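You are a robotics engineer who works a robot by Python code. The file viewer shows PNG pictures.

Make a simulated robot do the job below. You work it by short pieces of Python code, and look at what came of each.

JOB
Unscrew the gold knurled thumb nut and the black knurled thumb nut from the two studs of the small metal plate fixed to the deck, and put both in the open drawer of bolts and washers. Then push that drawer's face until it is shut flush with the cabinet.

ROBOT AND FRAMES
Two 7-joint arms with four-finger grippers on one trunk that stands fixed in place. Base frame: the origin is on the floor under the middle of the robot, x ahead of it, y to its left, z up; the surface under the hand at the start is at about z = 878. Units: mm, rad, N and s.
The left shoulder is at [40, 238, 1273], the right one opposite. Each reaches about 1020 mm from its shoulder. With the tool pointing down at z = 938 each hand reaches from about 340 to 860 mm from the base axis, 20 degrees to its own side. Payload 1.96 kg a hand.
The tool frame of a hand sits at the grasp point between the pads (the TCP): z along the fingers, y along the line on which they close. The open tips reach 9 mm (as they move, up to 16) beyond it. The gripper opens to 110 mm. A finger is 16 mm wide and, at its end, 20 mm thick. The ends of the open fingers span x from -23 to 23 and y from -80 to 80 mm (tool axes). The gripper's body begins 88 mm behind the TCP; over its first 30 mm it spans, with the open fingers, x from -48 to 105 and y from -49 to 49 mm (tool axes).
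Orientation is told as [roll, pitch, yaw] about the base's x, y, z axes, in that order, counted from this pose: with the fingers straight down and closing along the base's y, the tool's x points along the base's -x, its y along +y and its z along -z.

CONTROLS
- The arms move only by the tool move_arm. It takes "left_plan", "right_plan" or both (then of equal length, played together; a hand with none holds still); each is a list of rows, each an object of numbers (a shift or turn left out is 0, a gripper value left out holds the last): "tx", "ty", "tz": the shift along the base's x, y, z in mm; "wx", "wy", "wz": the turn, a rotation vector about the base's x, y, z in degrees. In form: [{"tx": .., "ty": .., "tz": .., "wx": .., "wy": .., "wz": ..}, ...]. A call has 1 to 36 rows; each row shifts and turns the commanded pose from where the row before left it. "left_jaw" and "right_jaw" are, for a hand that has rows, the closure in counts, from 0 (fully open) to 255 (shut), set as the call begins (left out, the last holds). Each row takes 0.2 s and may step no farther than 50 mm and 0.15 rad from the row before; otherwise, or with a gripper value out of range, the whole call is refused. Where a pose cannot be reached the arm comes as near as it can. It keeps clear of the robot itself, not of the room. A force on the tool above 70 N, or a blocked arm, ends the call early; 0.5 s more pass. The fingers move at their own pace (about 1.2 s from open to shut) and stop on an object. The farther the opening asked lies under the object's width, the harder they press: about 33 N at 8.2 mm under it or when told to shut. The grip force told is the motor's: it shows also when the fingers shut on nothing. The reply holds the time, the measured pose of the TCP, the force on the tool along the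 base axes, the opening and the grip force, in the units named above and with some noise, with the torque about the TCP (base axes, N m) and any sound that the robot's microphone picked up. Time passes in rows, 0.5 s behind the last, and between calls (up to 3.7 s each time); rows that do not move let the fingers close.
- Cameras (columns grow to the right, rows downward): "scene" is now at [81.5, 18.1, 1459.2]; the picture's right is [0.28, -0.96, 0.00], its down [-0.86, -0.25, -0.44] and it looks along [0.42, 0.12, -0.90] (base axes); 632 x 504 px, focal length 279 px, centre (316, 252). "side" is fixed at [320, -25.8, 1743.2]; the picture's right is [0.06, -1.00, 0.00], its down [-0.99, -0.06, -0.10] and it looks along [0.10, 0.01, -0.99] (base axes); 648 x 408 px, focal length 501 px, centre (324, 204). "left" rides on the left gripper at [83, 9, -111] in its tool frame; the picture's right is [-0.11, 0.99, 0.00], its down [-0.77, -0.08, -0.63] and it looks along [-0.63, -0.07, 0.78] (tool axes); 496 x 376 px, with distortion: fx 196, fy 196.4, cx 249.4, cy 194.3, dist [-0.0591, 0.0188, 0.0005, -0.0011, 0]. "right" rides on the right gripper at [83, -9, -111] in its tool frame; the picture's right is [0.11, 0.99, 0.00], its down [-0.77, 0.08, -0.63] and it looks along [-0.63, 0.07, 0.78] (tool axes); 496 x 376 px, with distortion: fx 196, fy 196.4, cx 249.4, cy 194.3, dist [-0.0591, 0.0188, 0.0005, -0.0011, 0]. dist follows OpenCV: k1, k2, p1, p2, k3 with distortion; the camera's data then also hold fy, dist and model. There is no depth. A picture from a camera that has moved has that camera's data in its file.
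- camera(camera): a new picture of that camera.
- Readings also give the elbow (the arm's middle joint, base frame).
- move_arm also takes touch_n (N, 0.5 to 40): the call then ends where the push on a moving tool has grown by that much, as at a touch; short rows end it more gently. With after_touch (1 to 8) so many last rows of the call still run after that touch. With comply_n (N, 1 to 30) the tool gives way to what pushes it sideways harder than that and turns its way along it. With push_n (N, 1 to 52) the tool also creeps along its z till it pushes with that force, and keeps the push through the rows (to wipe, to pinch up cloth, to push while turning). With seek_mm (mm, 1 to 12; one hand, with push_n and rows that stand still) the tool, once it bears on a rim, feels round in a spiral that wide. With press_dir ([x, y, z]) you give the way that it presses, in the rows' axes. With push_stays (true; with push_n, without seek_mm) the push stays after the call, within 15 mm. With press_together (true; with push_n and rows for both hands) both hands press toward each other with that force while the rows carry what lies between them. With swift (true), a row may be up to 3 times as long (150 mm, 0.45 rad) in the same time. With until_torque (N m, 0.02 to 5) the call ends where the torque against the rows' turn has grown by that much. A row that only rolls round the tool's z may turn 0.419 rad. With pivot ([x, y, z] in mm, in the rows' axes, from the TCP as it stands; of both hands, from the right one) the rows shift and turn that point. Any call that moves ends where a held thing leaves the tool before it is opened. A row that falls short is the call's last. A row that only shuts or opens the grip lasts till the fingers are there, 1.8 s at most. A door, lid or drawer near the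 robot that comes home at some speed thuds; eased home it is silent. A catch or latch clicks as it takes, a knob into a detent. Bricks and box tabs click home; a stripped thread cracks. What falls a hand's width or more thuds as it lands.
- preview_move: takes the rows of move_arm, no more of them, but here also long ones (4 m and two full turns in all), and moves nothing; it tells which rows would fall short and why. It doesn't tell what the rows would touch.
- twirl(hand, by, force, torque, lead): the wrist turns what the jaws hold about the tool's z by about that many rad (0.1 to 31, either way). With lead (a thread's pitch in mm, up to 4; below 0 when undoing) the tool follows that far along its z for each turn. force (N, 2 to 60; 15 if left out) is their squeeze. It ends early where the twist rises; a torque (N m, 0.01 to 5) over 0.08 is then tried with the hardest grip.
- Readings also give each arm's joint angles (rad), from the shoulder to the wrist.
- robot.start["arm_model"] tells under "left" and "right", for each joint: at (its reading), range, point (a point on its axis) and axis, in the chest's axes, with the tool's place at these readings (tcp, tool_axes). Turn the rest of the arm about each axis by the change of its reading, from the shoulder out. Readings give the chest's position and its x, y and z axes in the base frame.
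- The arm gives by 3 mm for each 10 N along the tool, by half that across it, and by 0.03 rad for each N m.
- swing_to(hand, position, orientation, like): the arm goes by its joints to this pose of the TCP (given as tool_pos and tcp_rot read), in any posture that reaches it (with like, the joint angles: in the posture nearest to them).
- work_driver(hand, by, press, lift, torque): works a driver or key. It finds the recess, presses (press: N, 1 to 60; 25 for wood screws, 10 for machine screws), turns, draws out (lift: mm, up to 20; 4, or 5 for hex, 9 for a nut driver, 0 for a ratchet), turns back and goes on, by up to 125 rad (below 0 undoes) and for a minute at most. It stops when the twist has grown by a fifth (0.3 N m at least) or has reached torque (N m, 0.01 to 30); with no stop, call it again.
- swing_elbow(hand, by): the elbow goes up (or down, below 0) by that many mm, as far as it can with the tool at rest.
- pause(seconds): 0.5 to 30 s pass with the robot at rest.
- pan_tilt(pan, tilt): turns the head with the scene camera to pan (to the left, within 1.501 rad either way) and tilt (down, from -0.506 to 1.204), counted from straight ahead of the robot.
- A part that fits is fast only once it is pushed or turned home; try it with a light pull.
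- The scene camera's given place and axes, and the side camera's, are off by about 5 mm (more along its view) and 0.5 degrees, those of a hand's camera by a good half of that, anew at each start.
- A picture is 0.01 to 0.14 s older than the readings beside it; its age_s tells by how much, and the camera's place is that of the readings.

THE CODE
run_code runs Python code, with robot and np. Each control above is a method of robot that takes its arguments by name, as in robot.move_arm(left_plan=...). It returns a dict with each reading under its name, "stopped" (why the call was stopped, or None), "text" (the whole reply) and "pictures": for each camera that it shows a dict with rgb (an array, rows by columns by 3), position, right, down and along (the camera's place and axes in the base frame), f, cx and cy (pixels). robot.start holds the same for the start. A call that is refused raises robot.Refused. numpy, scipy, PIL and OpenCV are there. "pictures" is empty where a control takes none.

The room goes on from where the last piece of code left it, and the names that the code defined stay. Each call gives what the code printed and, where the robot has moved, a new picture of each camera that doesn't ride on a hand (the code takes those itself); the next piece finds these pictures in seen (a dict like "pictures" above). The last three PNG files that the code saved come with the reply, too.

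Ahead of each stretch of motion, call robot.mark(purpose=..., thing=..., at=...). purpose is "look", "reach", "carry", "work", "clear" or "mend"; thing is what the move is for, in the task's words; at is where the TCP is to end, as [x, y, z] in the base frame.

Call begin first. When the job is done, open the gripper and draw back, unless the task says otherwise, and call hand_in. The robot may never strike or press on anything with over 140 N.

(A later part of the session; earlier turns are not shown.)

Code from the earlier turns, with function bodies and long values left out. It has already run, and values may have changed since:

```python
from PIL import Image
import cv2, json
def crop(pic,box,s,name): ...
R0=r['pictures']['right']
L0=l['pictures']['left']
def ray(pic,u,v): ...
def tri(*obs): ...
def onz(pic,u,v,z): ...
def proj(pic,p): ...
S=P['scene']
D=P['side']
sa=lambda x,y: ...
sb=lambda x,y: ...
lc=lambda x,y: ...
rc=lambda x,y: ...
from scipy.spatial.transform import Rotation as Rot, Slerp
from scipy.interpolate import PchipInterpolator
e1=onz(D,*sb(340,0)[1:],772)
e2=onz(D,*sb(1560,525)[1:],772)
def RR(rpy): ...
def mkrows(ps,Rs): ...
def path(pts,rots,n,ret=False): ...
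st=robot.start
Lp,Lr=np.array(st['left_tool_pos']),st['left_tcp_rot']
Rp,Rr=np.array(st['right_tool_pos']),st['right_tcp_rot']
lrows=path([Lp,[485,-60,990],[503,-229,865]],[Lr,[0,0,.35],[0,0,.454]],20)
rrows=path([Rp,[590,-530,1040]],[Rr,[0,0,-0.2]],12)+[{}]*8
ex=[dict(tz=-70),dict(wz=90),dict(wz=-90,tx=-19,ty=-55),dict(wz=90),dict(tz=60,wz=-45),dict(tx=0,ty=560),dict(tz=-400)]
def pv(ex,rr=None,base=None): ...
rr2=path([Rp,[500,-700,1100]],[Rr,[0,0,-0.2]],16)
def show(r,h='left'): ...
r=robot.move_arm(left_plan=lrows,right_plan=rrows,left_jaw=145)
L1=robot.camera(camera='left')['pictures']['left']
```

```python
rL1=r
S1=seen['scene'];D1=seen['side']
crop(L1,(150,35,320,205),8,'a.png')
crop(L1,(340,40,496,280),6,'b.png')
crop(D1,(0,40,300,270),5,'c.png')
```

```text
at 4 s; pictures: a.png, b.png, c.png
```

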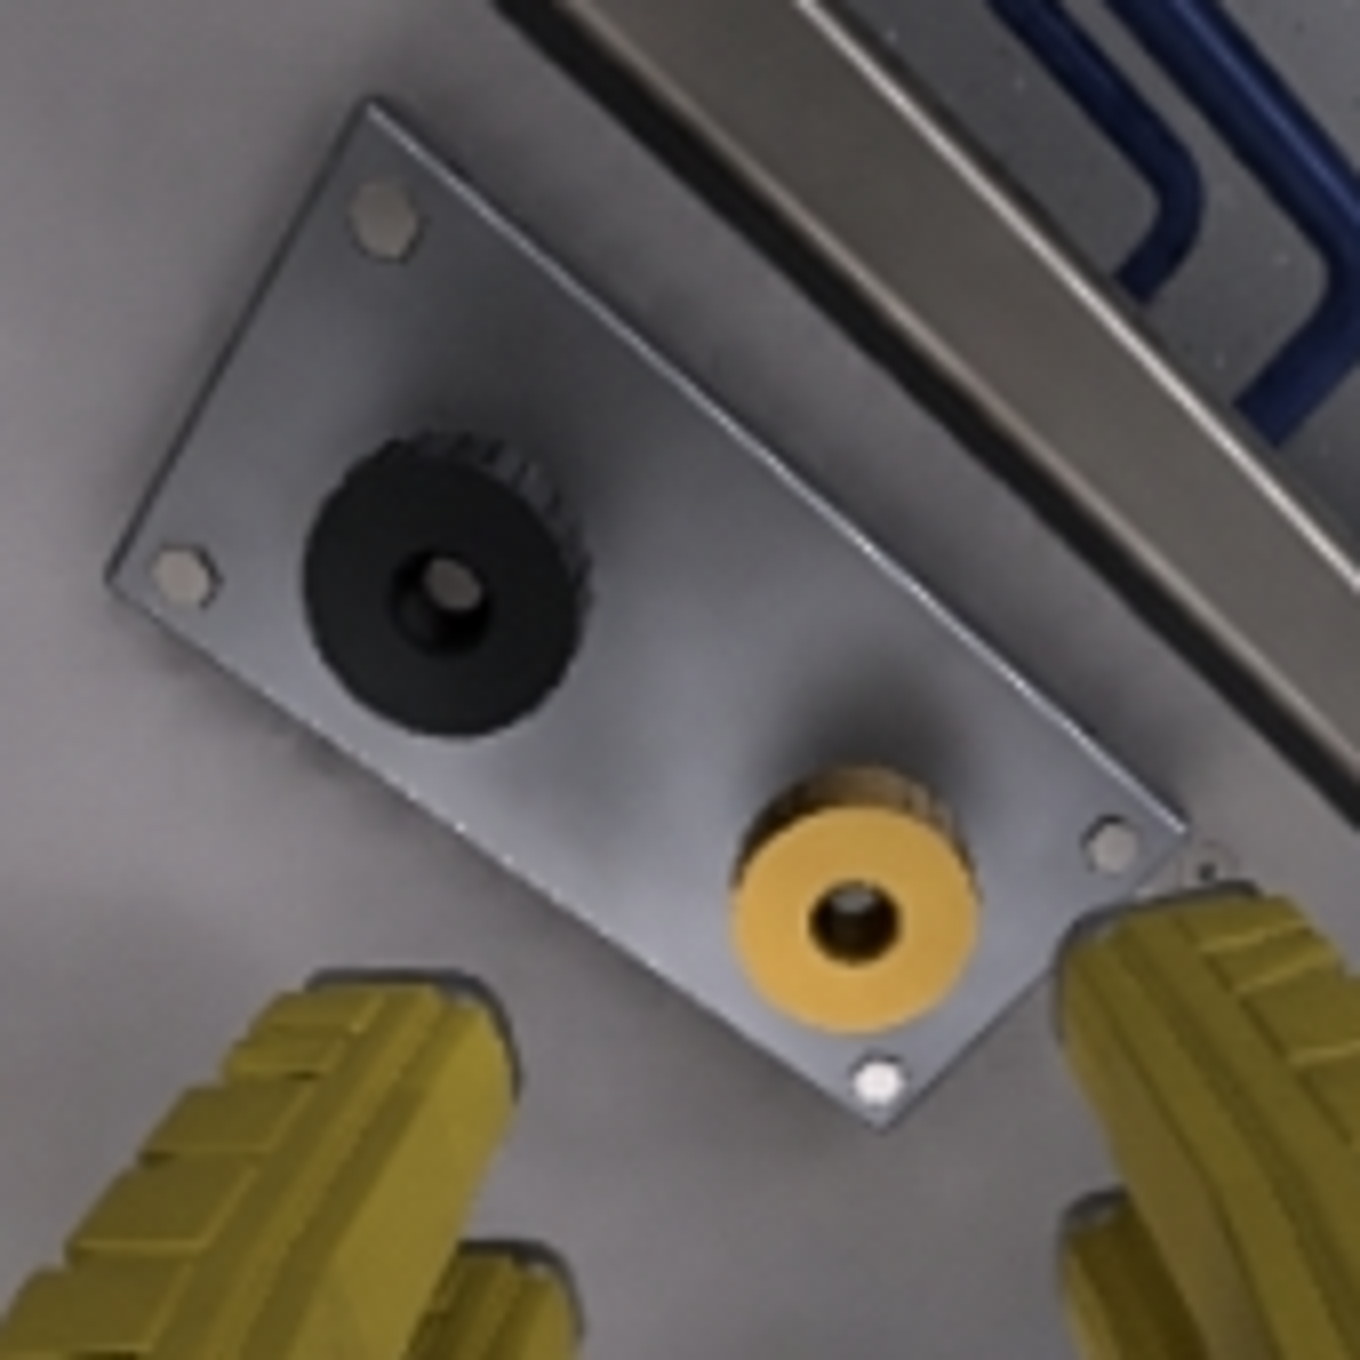

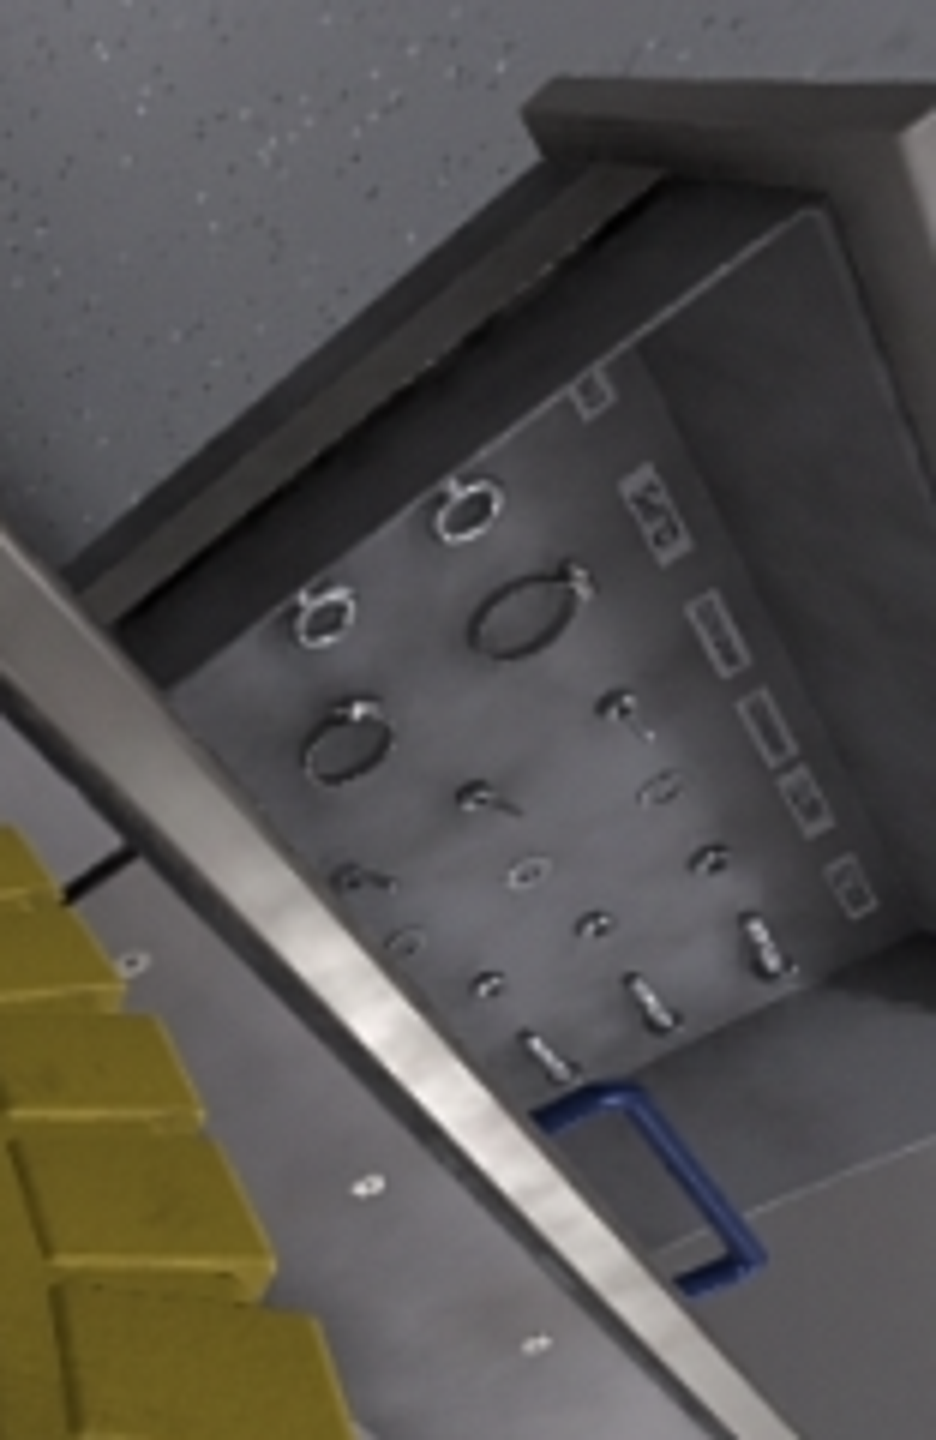

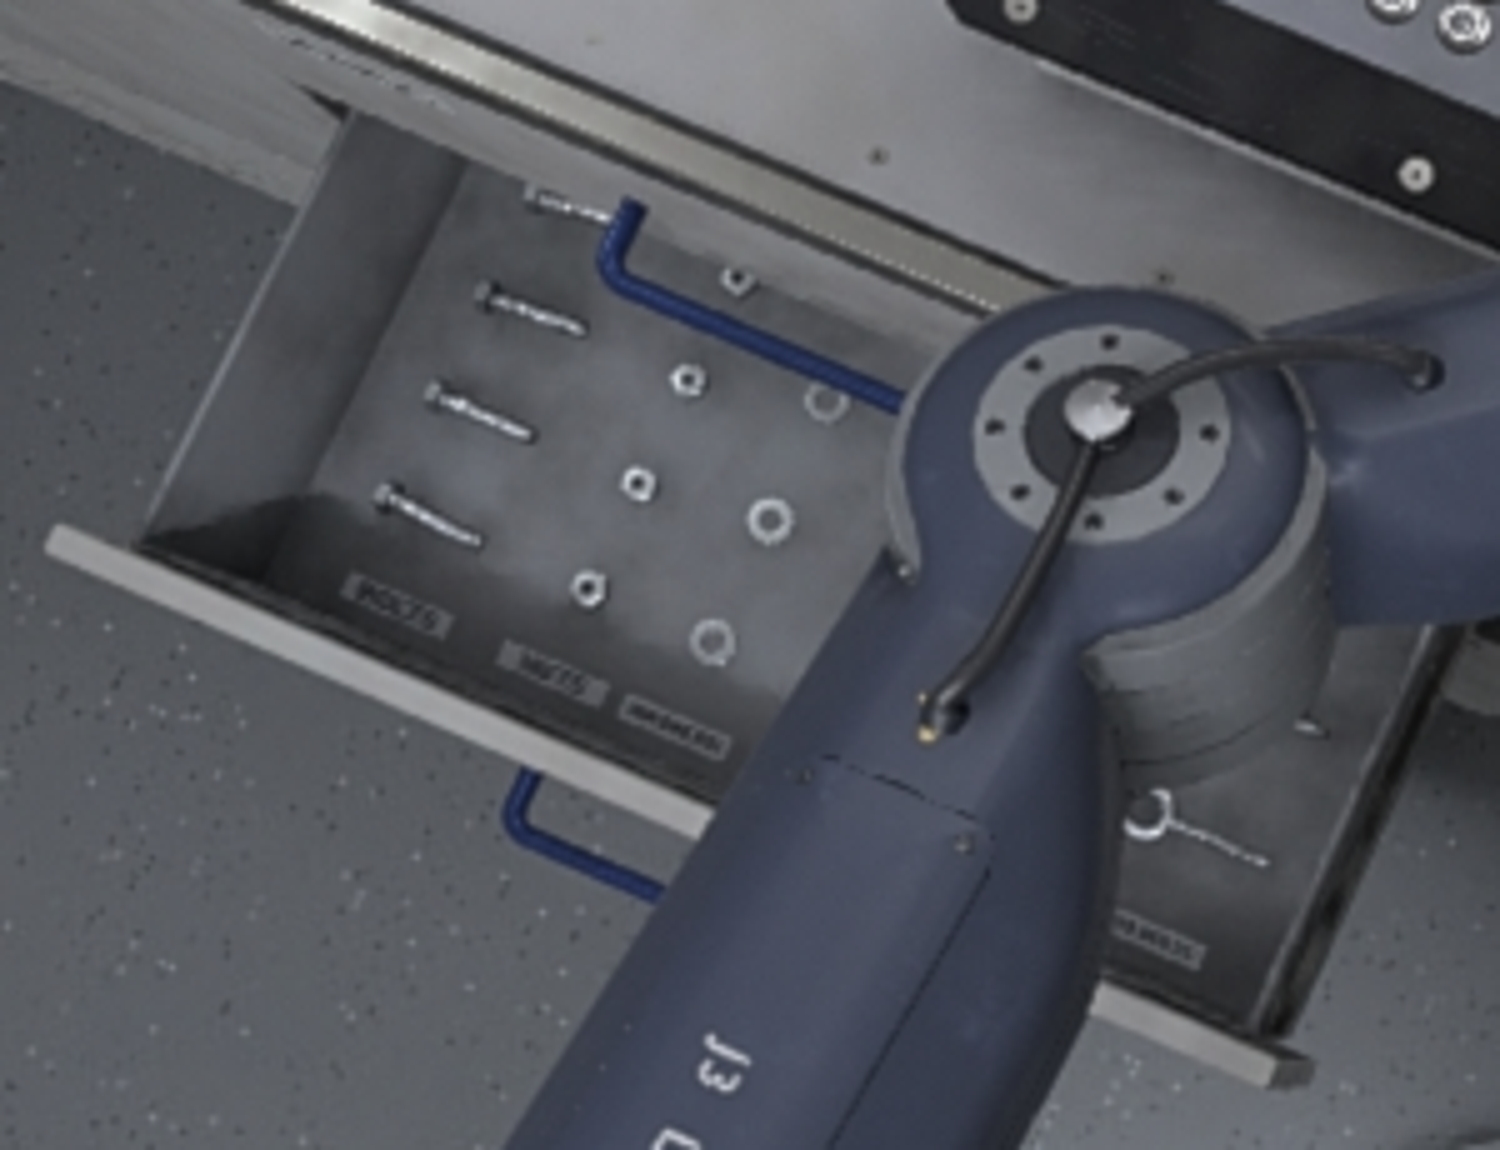

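```python
from scipy.optimize import least_squares
pics={'S':S,'D':D,'L0':L0,'L1':L1,'R0':R0}
grp=lambda k:k[0]
Sa=lambda x,y:('S',160+x/4,150+y/4); Sz=lambda x,y:('S',425+x/14,228+y/14)
Db=lambda x,y:('D',x/3,60+y/3); Dz=lambda x,y:('D',405+x/12,140+y/12); Dc=lambda x,y:('D',x/5,40+y/5)
La=lambda x,y:('L0',x/2,y/2); Lz=lambda x,y:('L0',160+x/5,y/5)
Ma=lambda x,y:('L1',150+x/8,35+y/8); Mb=lambda x,y:('L1',340+x/6,40+y/6); Mf=lambda x,y:('L1',x/3,y/3)
Rc=lambda x,y:('R0',(x-992)/2,y/2)
obs={
'gold':[Sz(357,277),Dz(366,293),Ma(855,921)],
'black':[Sz(632,445),Dz(692,433),Ma(442,602)],
'pc1':[Sz(232,140),Dz(222,78),Ma(882,1132)],
'pc2':[Sz(90,358),Dz(88,402),Ma(1192,828)],
'pc3':[Sz(812,465),Dz(912,355),Ma(105,580)],
'pc4':[Sz(678,692),Dz(768,692),Ma(369,98)],
'ps1':[Sz(250,172),Dz(254,128),Ma(878,1081)],
'ps2':[Sz(148,338),Dz(153,370),Ma(1111,846)],
'ps3':[Sz(768,462),Dz(856,380),Ma(184,576)],
'ps4':[Sz(668,632),Dz(752,635),Ma(385,220)],
'eye1':[Sa(570,441),Db(720,354),Lz(372,425),Mb(325,618),Rc(1833,62)],
'eye2':[Sa(527,493),Db(688,427),Lz(412,313),Mb(467,513)],
'clip1':[Sa(524,383),Db(651,291),Lz(465,512),Mb(348,745),Rc(1857,103)],
'clip2':[Sa(471,447),Db(612,386),Mb(522,618)],
'wash1':[Sa(380,322),Dc(770,520),Lz(702,563),Mb(528,873)],
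'wash2':[Sa(334,369),Dc(712,641),Lz(756,466),Mb(660,790)],
'wash3':[Sa(423,279),Dc(826,401),Lz(653,651),Mb(404,942)],
'nut1':[Sa(284,331),Dc(589,588),Lz(844,512),Mb(709,862)],
'nut2':[Sa(324,292),Dc(638,483),Lz(794,593),Mb(594,926)],
'nut3':[Sa(363,255),Dc(688,380),Lz(748,666),Mb(487,987)],
'wing1':[Sa(393,409),Db(510,361),Lz(654,412)],
'wing2':[Sa(437,359),Db(544,288),Lz(603,518)],
'faceLo':[Sa(46,231),Dc(44,549),Lz(1256,563)],
'faceLi':[Sa(55,222),Dc(58,524),Lz(1238,583)],
'faceRi':[Dc(1281,1058),Mb(900,135)],
'faceRbi':[Dc(1313,1057),Mb(523,112)],
'scr0':[Sz(36,326),Dz(26,364),Ma(1208,868),La(56,204)],
'scr1':[Sa(914,314),Db(1046,255),La(196,253),Mb(131,963)],
'scr2':[Sa(767,228),Db(870,180),La(317,295),Rc(1803,191),Mb(368,1186)],
'scr3':[Sa(633,148),Db(698,106),La(427,333),Mb(537,1343)],
'hole':[Sa(1172,227),Db(1316,79),Rc(1441,197),Mf(645,697)],
'rail1':[Sa(1108,175),Db(1215,113),Rc(1592,171),Mf(880,886)],
'rail2':[Sa(1145,191),Db(1254,129),Rc(1556,140),Mf(826,865)],
'hUR':[Sa(509,237),Db(585,198),Lz(485,676),Mb(622,1094)],
'hUL':[Sa(358,140),Dc(609,275),Lz(762,790),Mb(754,1260)],
'hOL':[Sa(212,412),Dc(516,832),Lz(940,283)],
'hOR':[Sa(350,519),Db(502,520),Lz(678,135)],
'hT':[Sa(986,541),Db(1168,455),La(118,108),Mf(963,205)],
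}
def adj(pic,e):
    A=np.array([pic['right'],pic['down'],pic['along']],float).T
    B=A@Rot.from_rotvec(e[3:]).as_matrix()
    q=dict(pic); q['position']=np.array(pic['position'])+A@e[:3]; q['right'],q['down'],q['along']=B.T
    return q
def BA(obs,extra=None):
    names=list(obs); G=['S','D','L','R']; hp=[k for k in pics if k[0] in 'LR']
    sig={'S':[3,3,6]+[.006]*3,'D':[3,3,6]+[.006]*3,'L':[1.8,1.8,3]+[.004]*3,'R':[1.8,1.8,3]+[.004]*3}
    nh=6*len(hp)
    x0=np.r_[np.zeros(24+nh),np.concatenate([tri(*[(pics[k],u,v) for k,u,v in obs[n]])[0] for n in names])]
    def cams(x):
        C={}
        for k in pics:
            i=G.index(k[0]); e=x[6*i:6*i+6]*np.array(sig[k[0]])
            if k in hp: j=24+6*hp.index(k); e=e+x[j:j+6]*np.array([.3]*3+[.0015]*3)
            C[k]=adj(pics[k],e)
        return C
    def f(x):
        C=cams(x); res=list(x[:24+nh]); X=dict(zip(names,x[24+nh:].reshape(-1,3)))
        for n in names:
            for k,u,v in obs[n]: res+=list((proj(C[k],X[n])-[u,v])/0.35)
        if extra: res+=extra(X,C)
        return np.array(res)
    s=least_squares(f,x0,loss='soft_l1',f_scale=2)
    X=dict(zip(names,s.x[24+nh:].reshape(-1,3))); C=cams(s.x)
    cov=np.linalg.inv(s.jac.T@s.jac); sd=np.sqrt(np.diag(cov))[24+nh:].reshape(-1,3)
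    for i,g in enumerate(G): print(g,(s.x[6*i:6*i+6]*sig[g]).round(4))
    for n,d in zip(names,sd): print(n,X[n].round(1),d.round(1),[round(float(np.linalg.norm(proj(C[k],X[n])-[u,v])),1) for k,u,v in obs[n]])
    return X,C
def extra(X,C):
    res=[]
    for g,sg in ((['ps1','ps2','ps3','ps4'],.1),(['pc1','pc2','pc3','pc4'],.3),(['scr0','scr1','scr2','scr3'],.2),(['wash1','wash2','wash3'],.3),(['nut1','nut2','nut3'],.3),(['eye1','eye2','nut2'],2)):
        z=np.array([X[n][2] for n in g]); res+=list((z-z.mean())/sg)
    return res
X,C=BA(obs,extra)
```

```text
S [ 4.79800e-01 -1.59820e+00 -1.00928e+01  2.30000e-03 -3.60000e-03
 -6.00000e-03]
D [ 8.4470e-01 -4.0102e+00 -4.1941e+00 -6.4000e-03  5.0000e-04 -6.3000e-03]
L [-4.6650e+00  1.4842e+00  3.0562e+00  5.2000e-03  1.0000e-04 -2.4000e-03]
R [ 9.19560e+00 -2.09053e+01 -3.22030e+00 -9.09000e-02 -5.07000e-02
  6.50000e-03]
gold [ 502.5 -227.   810.8] [2.1 2.  2.6] [0.2, 0.1, 0.0]
black [ 484.3 -280.   807.8] [2.1 2.1 3.1] [0.2, 0.3, 0.1]
pc1 [ 540.8 -207.3  789.7] [2.1 2.  2.5] [0.4, 0.5, 0.3]
pc2 [ 485.3 -187.4  789.6] [2.1 2.  2.5] [0.5, 0.2, 0.1]
pc3 [ 501.  -319.5  789.6] [2.1 2.1 2.5] [0.6, 0.5, 0.3]
pc4 [ 445.7 -299.1  789.7] [2.1 2.1 2.5] [0.1, 0.2, 0.1]
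ps1 [ 531.7 -211.7  792.7] [2.1 2.  2.5] [0.2, 0.2, 0.1]
ps2 [ 490.2 -197.   792.7] [2.1 2.  2.5] [0.4, 0.4, 0.1]
ps3 [ 496.4 -310.   792.7] [2.1 2.1 2.5] [0.6, 0.2, 0.2]
ps4 [ 454.8 -295.1  792.7] [2.1 2.1 2.5] [0.3, 0.2, 0.0]
eye1 [498.1 199.8 469.8] [2.9 2.2 3.2] [0.2, 0.3, 0.1, 0.1, 0.2]
eye2 [435.  222.8 469. ] [2.9 2.3 3.1] [0.1, 0.3, 0.1, 0.3]
clip1 [540.9 260.9 483. ] [3.7 2.4 5.6] [0.1, 2.4, 1.4, 3.4, 8.1]
clip2 [464.2 290.2 470.3] [3.  2.5 3.4] [0.1, 0.3, 0.3]
wash1 [573.7 432.2 463.6] [3.1 2.5 3.3] [0.1, 0.1, 0.3, 0.5]
wash2 [508.5 455.4 463.5] [3.1 2.6 3.3] [0.3, 0.1, 0.3, 0.2]
wash3 [638.2 408.6 463.5] [3.1 2.5 3.3] [0.4, 0.2, 0.2, 0.3]
nut1 [531.5 520.3 468.4] [3.2 2.7 3.3] [0.4, 0.2, 0.1, 0.1]
nut2 [587.8 500.4 468.4] [3.2 2.6 3.3] [0.2, 0.0, 0.1, 0.1]
nut3 [643.9 479.9 468.4] [3.2 2.6 3.3] [0.1, 0.1, 0.3, 0.3]
wing1 [480.2 379.  471.4] [3.2 2.8 6.2] [0.1, 0.1, 0.2]
wing2 [545.3 355.6 473.4] [3.3 2.7 6.1] [0.3, 0.2, 0.0]
faceLo [513.3 724.1 590.7] [3.4 4.7 5.6] [0.3, 0.2, 0.4]
faceLi [525.2 719.4 591. ] [3.4 4.7 5.6] [0.2, 0.2, 0.3]
faceRi [314.  127.  595.3] [2.7 2.3 2.8] [0.2, 0.1]
faceRbi [314.1 129.4 454. ] [3.  2.5 3.5] [0.4, 0.2]
scr0 [ 492.7 -178.9  780.8] [2.1 2.  2.4] [0.2, 0.0, 0.4, 0.3]
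scr1 [535.1 -61.8 780.9] [2.1 2.  2.4] [0.3, 0.1, 0.1, 0.2]
scr2 [578.5  55.6 780.8] [2.2 2.  2.4] [0.6, 0.6, 0.7, 19.6, 0.9]
scr3 [619.2 173.2 780.9] [2.2 1.9 2.4] [0.1, 0.2, 0.3, 0.5]
hole [ 668.  -233.   778.3] [2.8 2.  3. ] [0.6, 1.1, 2.4, 1.1]
rail1 [ 601.9 -151.7  889.6] [2.  1.9 2.4] [0.3, 0.2, 0.3, 0.1]
rail2 [ 593.4 -174.8  889.9] [2.  1.9 2.3] [0.5, 0.4, 0.8, 0.7]
hUR [577.4 270.7 680.5] [2.5 2.2 2.7] [0.3, 0.5, 0.9, 0.1]
hUL [635.7 434.9 679.6] [2.7 2.3 2.9] [0.4, 0.4, 0.2, 0.1]
hOL [396.8 505.1 554.7] [3.1 3.4 5.7] [0.1, 0.3, 0.4]
hOR [344.1 357.  523.9] [3.  2.8 5.2] [0.6, 0.3, 0.8]
hT [ 421.6 -161.9  676. ] [2.3 2.1 2.6] [0.7, 1.3, 0.3, 0.4]
at 4 s; pictures: none, as the robot has not moved
```

```python
for n in ['scr2','clip1','eye1']: obs[n]=[o for o in obs[n] if o[0]!='R0']
obs['scr1'].append(Rc(1714,81))
X,C=BA(obs,extra)
for n in ['scr1','scr2','clip1','eye1','eye2','clip2']: print(n,proj(C['R0'],X[n])*2+[992,0])
```

```text
S [-2.3924e+00 -3.6500e-01 -7.0465e+00  2.1000e-03 -3.3000e-03 -1.8000e-03]
D [-1.0543e+00 -1.1411e+00 -3.2260e-01 -5.3000e-03 -4.0000e-04 -1.7000e-03]
L [-7.0350e-01 -1.9061e+00  4.0552e+00  2.6000e-03 -3.5000e-03 -4.0000e-04]
R [-4.3130e-01  1.3368e+00 -2.2504e+00 -7.0000e-04  1.5000e-03  3.0000e-04]
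gold [ 499.7 -224.4  808.3] [1.8 1.3 2.5] [0.2, 0.1, 0.1]
black [ 481.4 -277.3  805.3] [1.8 1.4 3. ] [0.2, 0.3, 0.2]
pc1 [ 538.1 -204.9  787.2] [1.8 1.3 2.3] [0.4, 0.5, 0.4]
pc2 [ 482.8 -184.8  787.1] [1.8 1.3 2.3] [0.5, 0.2, 0.1]
pc3 [ 497.9 -316.9  787.1] [1.8 1.4 2.3] [0.6, 0.4, 0.3]
pc4 [ 442.7 -296.2  787.1] [1.8 1.4 2.3] [0.1, 0.2, 0.1]
ps1 [ 529.  -209.2  790.2] [1.8 1.3 2.3] [0.2, 0.2, 0.1]
ps2 [ 487.6 -194.4  790.2] [1.8 1.3 2.3] [0.4, 0.4, 0.1]
ps3 [ 493.3 -307.3  790.2] [1.7 1.4 2.3] [0.5, 0.1, 0.2]
ps4 [ 451.9 -292.2  790.2] [1.7 1.4 2.3] [0.3, 0.2, 0.1]
eye1 [498.3 202.6 465.6] [2.4 1.6 3. ] [0.1, 0.2, 0.2, 0.1]
eye2 [435.  225.8 464.9] [2.5 1.7 3. ] [0.1, 0.4, 0.1, 0.3]
clip1 [548.  266.1 466.5] [2.5 1.8 3.2] [0.4, 0.5, 0.3, 0.3]
clip2 [464.5 293.2 466.1] [2.6 1.9 3.2] [0.1, 0.2, 0.3]
wash1 [574.7 434.9 459.6] [2.7 2.  3.1] [0.1, 0.1, 0.3, 0.5]
wash2 [509.6 458.3 459.5] [2.7 2.1 3.1] [0.3, 0.2, 0.3, 0.2]
wash3 [639.3 411.  459.4] [2.7 2.  3.1] [0.4, 0.2, 0.2, 0.2]
nut1 [532.9 523.2 464.3] [2.8 2.2 3.1] [0.4, 0.2, 0.1, 0.1]
nut2 [589.2 503.1 464.3] [2.7 2.2 3.1] [0.2, 0.1, 0.1, 0.1]
nut3 [645.3 482.4 464.3] [2.8 2.1 3.1] [0.1, 0.1, 0.2, 0.4]
wing1 [480.9 381.9 467.5] [2.8 2.4 6.1] [0.1, 0.1, 0.2]
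wing2 [545.9 358.2 469.7] [2.9 2.3 6. ] [0.3, 0.2, 0.1]
faceLo [515.1 726.6 587.9] [3.  4.4 5.5] [0.3, 0.2, 0.3]
faceLi [527.  721.8 588.2] [3.  4.3 5.6] [0.2, 0.2, 0.3]
faceRi [313.3 130.4 591.2] [2.3 1.7 2.7] [0.2, 0.1]
faceRbi [313.6 133.1 449.1] [2.6 1.9 3.4] [0.3, 0.2]
scr0 [ 490.1 -176.4  778.3] [1.7 1.3 2.2] [0.3, 0.0, 0.4, 0.2]
scr1 [533.1 -59.7 778.4] [1.8 1.3 2.2] [0.3, 0.0, 0.1, 0.2, 0.2]
scr2 [575.6  57.8 778.4] [1.8 1.3 2.2] [0.2, 0.2, 0.3, 0.1]
scr3 [618.1 174.9 778.4] [1.9 1.4 2.2] [0.2, 0.3, 0.1, 0.4]
hole [ 660.7 -230.2  779.6] [1.9 1.3 2.5] [0.2, 0.4, 0.1, 0.2]
rail1 [ 599.4 -149.2  887. ] [1.6 1.2 2.1] [0.2, 0.2, 0.1, 0.0]
rail2 [ 591.2 -172.8  887.1] [1.6 1.2 2.1] [0.4, 0.1, 0.1, 0.1]
hUR [577.1 272.7 677.4] [2.2 1.7 2.5] [0.3, 0.5, 1.1, 0.1]
hUL [636.2 437.  676.3] [2.3 1.9 2.7] [0.5, 0.3, 0.1, 0.2]
hOL [397.7 508.1 551.6] [2.7 3.  5.6] [0.1, 0.3, 0.3]
hOR [344.5 360.3 520.3] [2.6 2.3 5.2] [0.6, 0.3, 0.9]
hT [ 419.5 -159.1  673.2] [1.9 1.4 2.5] [0.7, 1.3, 0.4, 0.5]
scr1 [1714.34353532   80.97034835]
scr2 [1805.83083258  193.55097493]
clip1 [1798.43627209  167.45525894]
eye1 [1786.68399016  115.48326835]
eye2 [1834.95370467   65.34471802]
clip2 [1857.21633106  108.79535352]
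at 4 s; pictures: none, as the robot has not moved
```

```python
c=C['L1']
def M(x,y,z): return onz(c,*Ma(x,y)[1:],z)
print('gold dia',np.linalg.norm(M(731,918,808.3)-M(979,918,808.3)),np.linalg.norm(M(857,806,808.3)-M(853,1035,808.3)),(M(857,806,808.3)+M(853,1035,808.3))/2,'hole',np.linalg.norm(M(810,921,808.3)-M(901,921,808.3)))
print('black dia',np.linalg.norm(M(303,585,806)-M(583,610,806)),np.linalg.norm(M(430,455,806)-M(452,740,806)))
img=cv2.resize(np.ascontiguousarray(L1['rgb'][35:215,150:330]),None,fx=8,fy=8,interpolation=cv2.INTER_CUBIC)
def drw(img,c,pts,col,o=(150,35),s=8):
    q=np.array([(proj(c,p)-o)*s for p in pts]).astype(np.int32); cv2.polylines(img,[q],False,col,1,cv2.LINE_AA)
th=np.linspace(0,2*np.pi,60)
for n in ('gold','black'):
    for dz in (0,-10):
        drw(img,c,[X[n]+[15*np.cos(a),15*np.sin(a),dz] for a in th],(0,255,0))
T0=np.diag([-1.,1,-1])
def toolM(r,h='left'): return RR(r[h+'_tcp_rot']).as_matrix()@T0
Tm=toolM(rL1); tp=np.array(rL1['left_tool_pos'])
for zz in (0,14):
  for sy in (-1,1):
    for sx in (-1,1):
        drw(img,c,[tp+Tm@np.array([sx*a,sy*b,zz]) for a,b in ((7,24.2),(23,24.2),(23,44),(7,44),(7,24.2))],(255,0,0) if zz else (0,200,255))
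Image.fromarray(img).save('a.png')
def intool(c,u,v,zz,tp,Tm):
    o,d=ray(c,u,v); o=Tm.T@(o-tp); d=Tm.T@d; return (o+d*(zz-o[2])/d[2]).round(1)
for cc in (c,L1):
  print([intool(cc,*Ma(x,y)[1:],10,tp,Tm) for x,y in ((520,1075),(1057,985),(582,1320),(1060,1245))])
```

```text
gold dia 28.68954513407279 28.945638704302223 [ 500.3  -224.25  808.3 ] hole 10.500476179678715
black dia 28.886155853626498 28.696515467910032
[array([ 11.6, -23.8,  10. ]), array([15.5, 23.4, 10. ]), array([-16.9, -23.8,  10. ]), array([-12.5,  23.5,  10. ])]
[array([  9.3, -23.6,  10. ]), array([13.4, 25.4, 10. ]), array([-20.4, -23.6,  10. ]), array([-15.7,  25.6,  10. ])]
at 4 s; pictures: a.png
```

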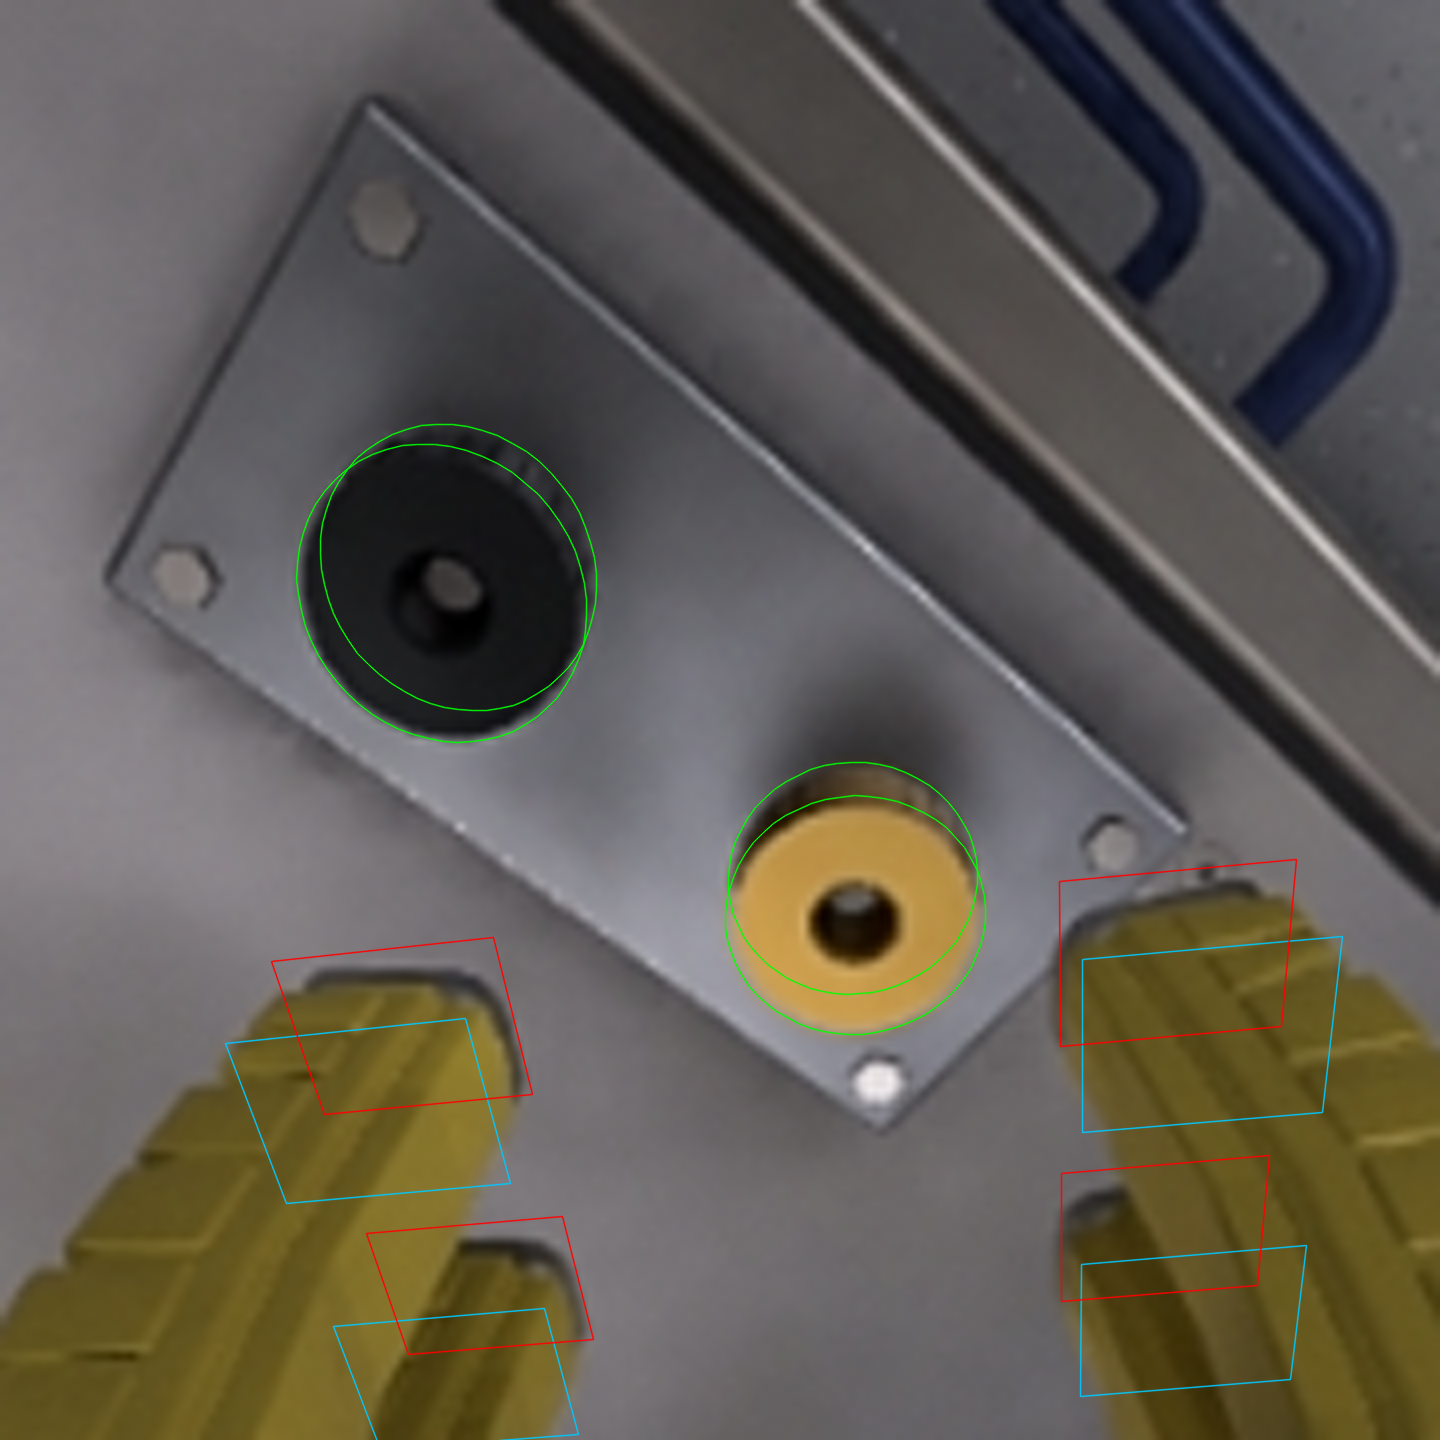

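```python
eL=np.array([-.70,-1.91,4.06,.0026,-.0035,-.0004])
def lcam():
    return adj(robot.camera(camera='left')['pictures']['left'],eL)
G=np.array([500.0,-224.4,809.5])
p=np.array(rL1['left_tool_pos']); ro=rL1['left_tcp_rot']
robot.mark(purpose='reach',thing='gold knurled thumb nut',at=G.tolist())
r=robot.move_arm(left_plan=path([p,G+[0,0,24],G],[[0,0,ro[2]],[0,0,.52],[0,0,.52]],8),left_jaw=165,touch_n=8); show(r)
L2=lcam(); crop(L2,(150,90,350,290),6,'a.png'); print((proj(L2,X['gold'])-[150,90])*6,(proj(L2,X['black'])-[150,90])*6)
```

```text
t 7.4 stop None pos [501.4, -223.1, 809.1] rot [0.004, 0.003, 0.52] F [0.3, -1.2, -0.1] M [-0.01, 0.0, 0.02] w 39.7 gf 3.4 q [1.152, -0.225, -1.655, 1.168, -2.475, 1.719, -1.71]
[596.97930709 584.53400636] [181.39327128 259.30697047]
at 7 s; pictures: scene, side, a.png
```

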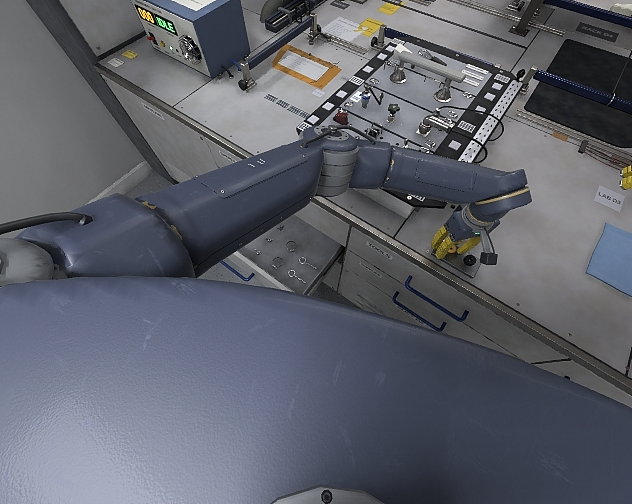

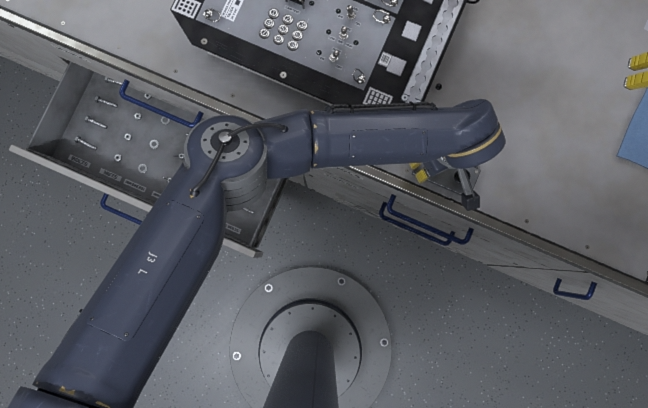

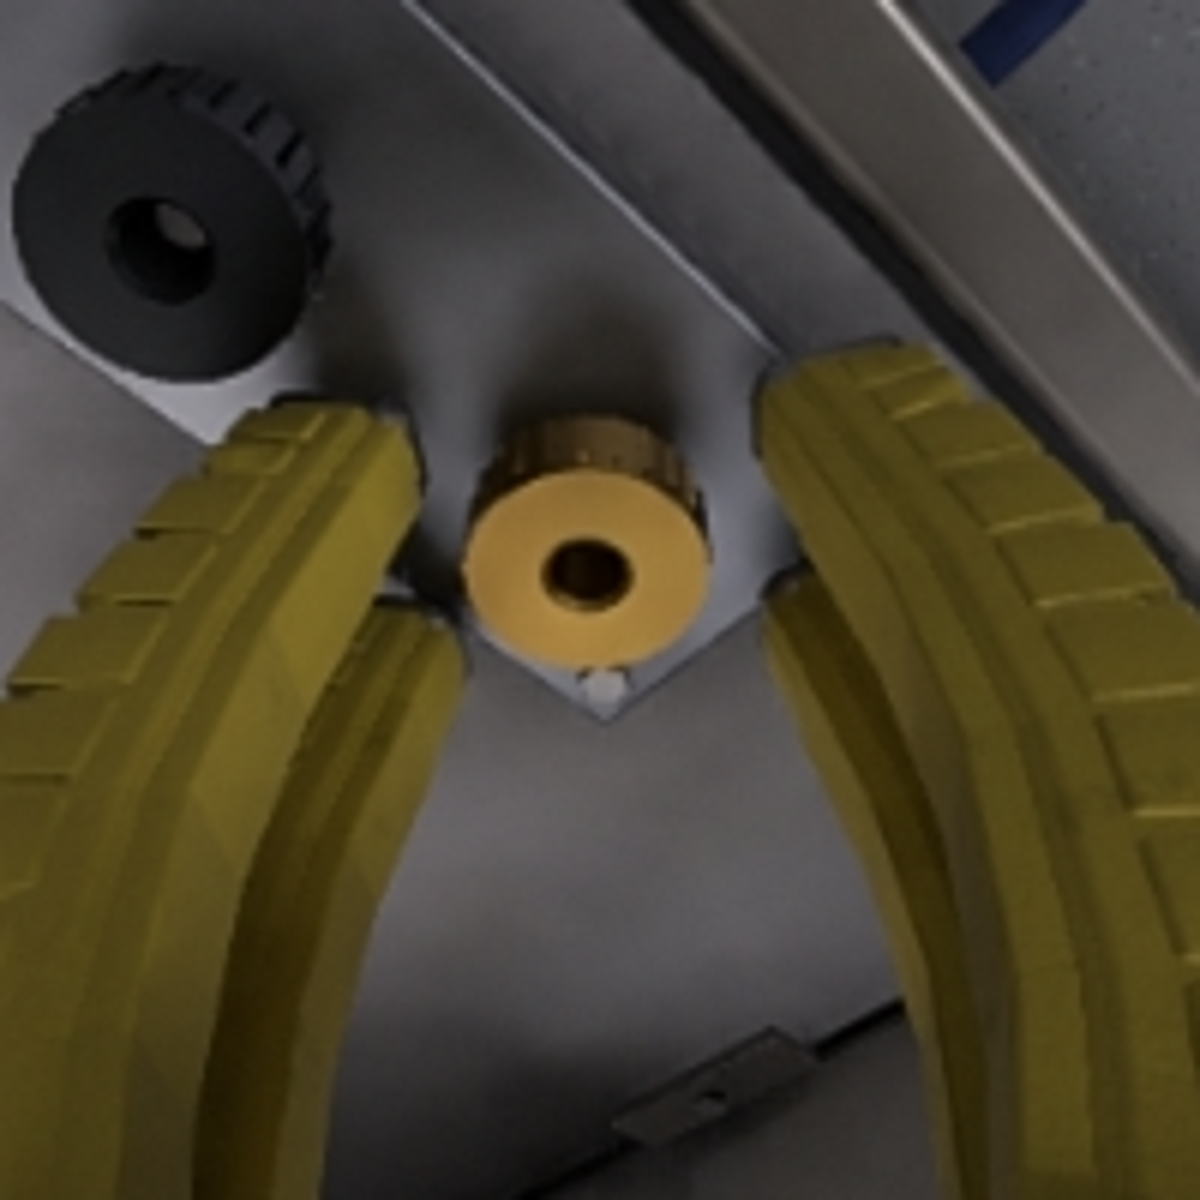

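```python
rL2=r
rr_=robot.camera(camera='left'); print(rr_['text'])
pics['L2']=rr_['pictures']['left']; print(pics['L2']['position'],L1['position'])
N=lambda x,y:('L2',150+x/6,90+y/6)
obs['gold'].append(N(587,574)); obs['black'].append(N(162,250)); obs['ps1'].append(N(604,684)); obs['pc1'].append(N(605,721))
X,C=BA(obs,extra)
Tm=toolM(rL2); tp=np.array(rL2['left_tool_pos'])
print(Tm.T@(X['gold']-tp))
print([intool(C['L2'],*N(x,y)[1:],10,tp,Tm) for x,y in ((427,475),(752,420),(468,655),(762,610))])
```

```text
taken
[ 423.7 -257.1  922. ] [ 424.  -258.   978.8]
S [-2.2834e+00 -6.7720e-01 -7.0028e+00  1.9000e-03 -3.0000e-03 -1.7000e-03]
D [-9.2510e-01 -1.4609e+00 -6.9340e-01 -5.0000e-03 -1.0000e-04 -1.4000e-03]
L [-9.1820e-01 -1.5771e+00  4.9565e+00  2.2000e-03 -3.3000e-03 -1.0000e-04]
R [-9.8570e-01  1.4650e+00 -1.5358e+00 -1.1000e-03  7.0000e-04  1.0000e-04]
gold [ 500.5 -225.   807.2] [1.7 1.3 2.3] [0.2, 0.2, 0.2, 0.1]
black [ 481.8 -278.   805.6] [1.8 1.4 2.8] [0.4, 0.3, 0.3, 0.4]
pc1 [ 538.9 -205.5  786.4] [1.7 1.3 2.2] [0.4, 0.5, 0.4, 0.0]
pc2 [ 483.5 -185.4  786.3] [1.7 1.3 2.2] [0.5, 0.2, 0.1]
pc3 [ 498.6 -317.6  786.3] [1.7 1.4 2.2] [0.6, 0.4, 0.3]
pc4 [ 443.4 -296.8  786.3] [1.7 1.4 2.2] [0.1, 0.2, 0.1]
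ps1 [ 529.8 -209.8  789.3] [1.7 1.3 2.2] [0.2, 0.2, 0.2, 0.1]
ps2 [ 488.4 -195.   789.3] [1.7 1.3 2.2] [0.4, 0.4, 0.1]
ps3 [ 494.1 -308.1  789.3] [1.7 1.4 2.2] [0.5, 0.1, 0.2]
ps4 [ 452.6 -292.9  789.3] [1.7 1.4 2.2] [0.3, 0.3, 0.0]
eye1 [499.4 202.6 463.4] [2.3 1.7 3. ] [0.1, 0.2, 0.2, 0.1]
eye2 [436.  225.8 462.7] [2.4 1.7 2.9] [0.1, 0.4, 0.0, 0.3]
clip1 [549.3 266.3 464.2] [2.4 1.8 3.2] [0.4, 0.5, 0.3, 0.3]
clip2 [465.6 293.4 463.8] [2.4 1.9 3.2] [0.1, 0.2, 0.3]
wash1 [576.1 435.4 457. ] [2.6 2.  3. ] [0.1, 0.1, 0.3, 0.5]
wash2 [510.9 459.  456.9] [2.6 2.1 3. ] [0.3, 0.2, 0.3, 0.2]
wash3 [640.9 411.5 456.9] [2.6 2.  3. ] [0.4, 0.2, 0.2, 0.2]
nut1 [534.3 524.  461.7] [2.7 2.2 3. ] [0.4, 0.2, 0.1, 0.1]
nut2 [590.7 503.9 461.7] [2.6 2.2 3. ] [0.2, 0.1, 0.1, 0.1]
nut3 [646.9 483.1 461.7] [2.6 2.1 3. ] [0.1, 0.1, 0.2, 0.4]
wing1 [482.  382.3 465.3] [2.7 2.4 6.1] [0.1, 0.1, 0.2]
wing2 [547.1 358.5 467.5] [2.8 2.3 6. ] [0.3, 0.2, 0.1]
faceLo [516.3 727.5 586.3] [3.  4.4 5.6] [0.4, 0.1, 0.4]
faceLi [528.2 722.7 586.5] [3.  4.4 5.6] [0.2, 0.2, 0.3]
faceRi [314.  130.3 589.6] [2.2 1.7 2.6] [0.2, 0.1]
faceRbi [314.2 132.9 447.1] [2.5 1.9 3.3] [0.4, 0.2]
scr0 [ 490.9 -176.9  777.2] [1.7 1.3 2.2] [0.2, 0.0, 0.3, 0.2]
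scr1 [534.  -60.1 777.3] [1.7 1.3 2.1] [0.3, 0.0, 0.1, 0.2, 0.2]
scr2 [576.7  57.5 777.3] [1.7 1.4 2.2] [0.2, 0.3, 0.3, 0.0]
scr3 [619.2 174.7 777.3] [1.8 1.4 2.2] [0.1, 0.3, 0.1, 0.3]
hole [ 661.7 -231.   778.7] [1.8 1.3 2.5] [0.2, 0.4, 0.1, 0.2]
rail1 [ 600.3 -149.7  886.3] [1.6 1.2 2.1] [0.2, 0.3, 0.1, 0.0]
rail2 [ 592.1 -173.4  886.4] [1.5 1.2 2.1] [0.4, 0.0, 0.1, 0.1]
hUR [578.4 272.8 675.7] [2.1 1.7 2.5] [0.3, 0.5, 1.1, 0.1]
hUL [637.8 437.5 674.4] [2.3 1.9 2.6] [0.5, 0.3, 0.1, 0.2]
hOL [398.7 508.7 549.7] [2.6 3.1 5.6] [0.1, 0.3, 0.3]
hOR [345.3 360.6 518.5] [2.5 2.3 5.1] [0.6, 0.3, 0.9]
hT [ 420.2 -159.7  671.9] [1.8 1.4 2.4] [0.7, 1.3, 0.4, 0.5]
[ 1.74311622 -1.21984175  1.94001339]
[array([ 12.2, -18.9,  10. ]), array([15.4, 19.1, 10. ]), array([-15.5, -19. ,  10. ]), array([-12.1,  19.7,  10. ])]
at 7 s; pictures: none, as the robot has not moved
```

```python
eL=np.array([-.92,-1.58,4.96,.0022,-.0033,-.0001])
robot.mark(purpose='reach',thing='gold knurled thumb nut',at=[500.5,-225,809])
r=robot.move_arm(left_plan=[dict(tx=-.9,ty=-1.8),{},{},{}],left_jaw=205); show(r)
L3=lcam(); crop(L3,(150,90,350,290),6,'a.png')
```

```text
t 8.3 stop None pos [501.4, -224.7, 808.7] rot [-0.004, 0.003, 0.519] F [0.5, 0.7, -0.4] M [0.03, 0.03, -0.01] w 22.9 gf 4.4 q [1.15, -0.222, -1.651, 1.175, -2.478, 1.712, -1.703]
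at 8 s; pictures: scene, side, a.png
```

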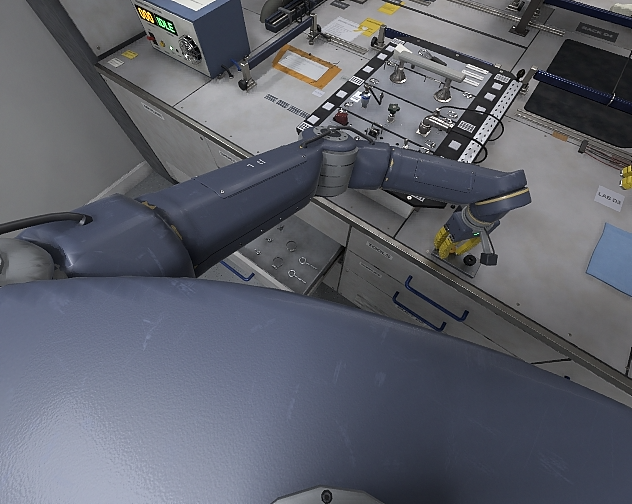

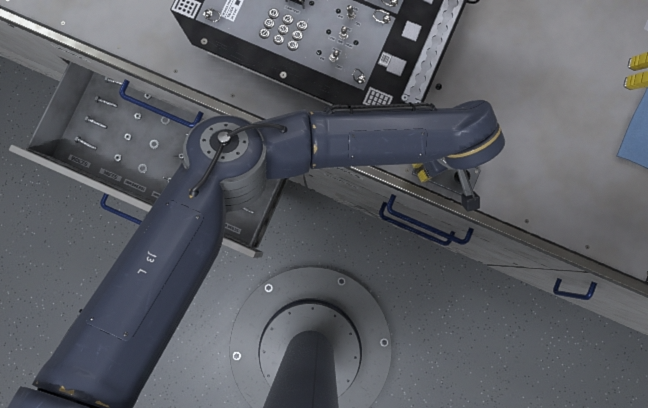

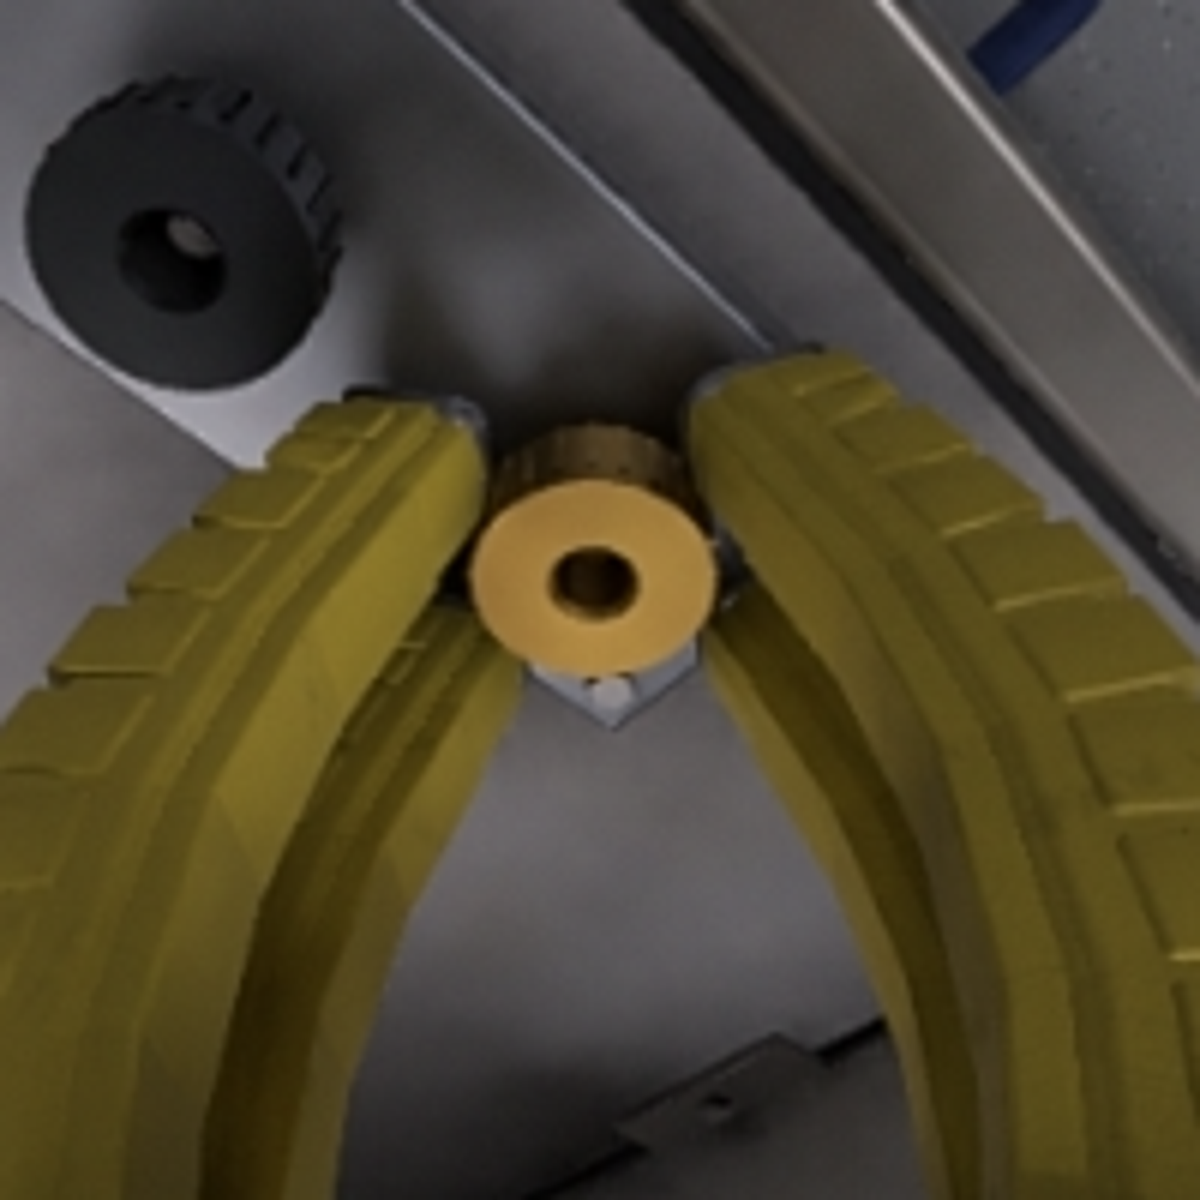

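```python
robot.mark(purpose='work',thing='gold knurled thumb nut',at=[500.5,-225,809])
r=robot.twirl(hand='left',by=-1.55,force=25,torque=0.8,lead=-1.5); print(r['text'])
L4=lcam(); crop(L4,(150,90,350,290),6,'a.png')
```

```text
time: 12.7
left_tool_pos: [497.6, -226.4, 809.1]
left_tcp_rot: [0.0, -0.002, 2.07]
left_force: [-0.1, 0.0, 0.3]
left_mean force: [-1.02, -0.48, -1.08]
left_moment: [0.03, 0.01, -0.01]
left_grip_width: 19.0
left_grip_force: 4.7
left_joint angles: [1.127, -0.227, -1.62, 1.173, -2.531, 1.754, -0.178]
left_elbow: [424.0, 105.7, 1088.3]
right_tool_pos: [590.2, -529.9, 1039.6]
right_tcp_rot: [-0.005, -0.002, -0.201]
right_force: [-0.3, 0.6, -0.3]
right_mean force: [0.12, -0.11, -0.11]
right_moment: [0.0, 0.02, -0.02]
right_grip_width: 110.0
right_grip_force: 0.0
right_joint angles: [1.391, 1.119, -1.319, 1.504, 2.162, -2.035, 1.253]
right_elbow: [259.2, -622.1, 1241.4]
chest position: [0.9, -0.0, 1273.3]
chest axes: [[1.0, -0.0001, 0.0], [0.0001, 1.0, 0.0001], [0.0, -0.0001, 1.0]]
head pan, tilt: [0.286, 1.117]
fingers rolled: -1.553
strokes: 2
at 13 s; pictures: scene, side, a.png
```

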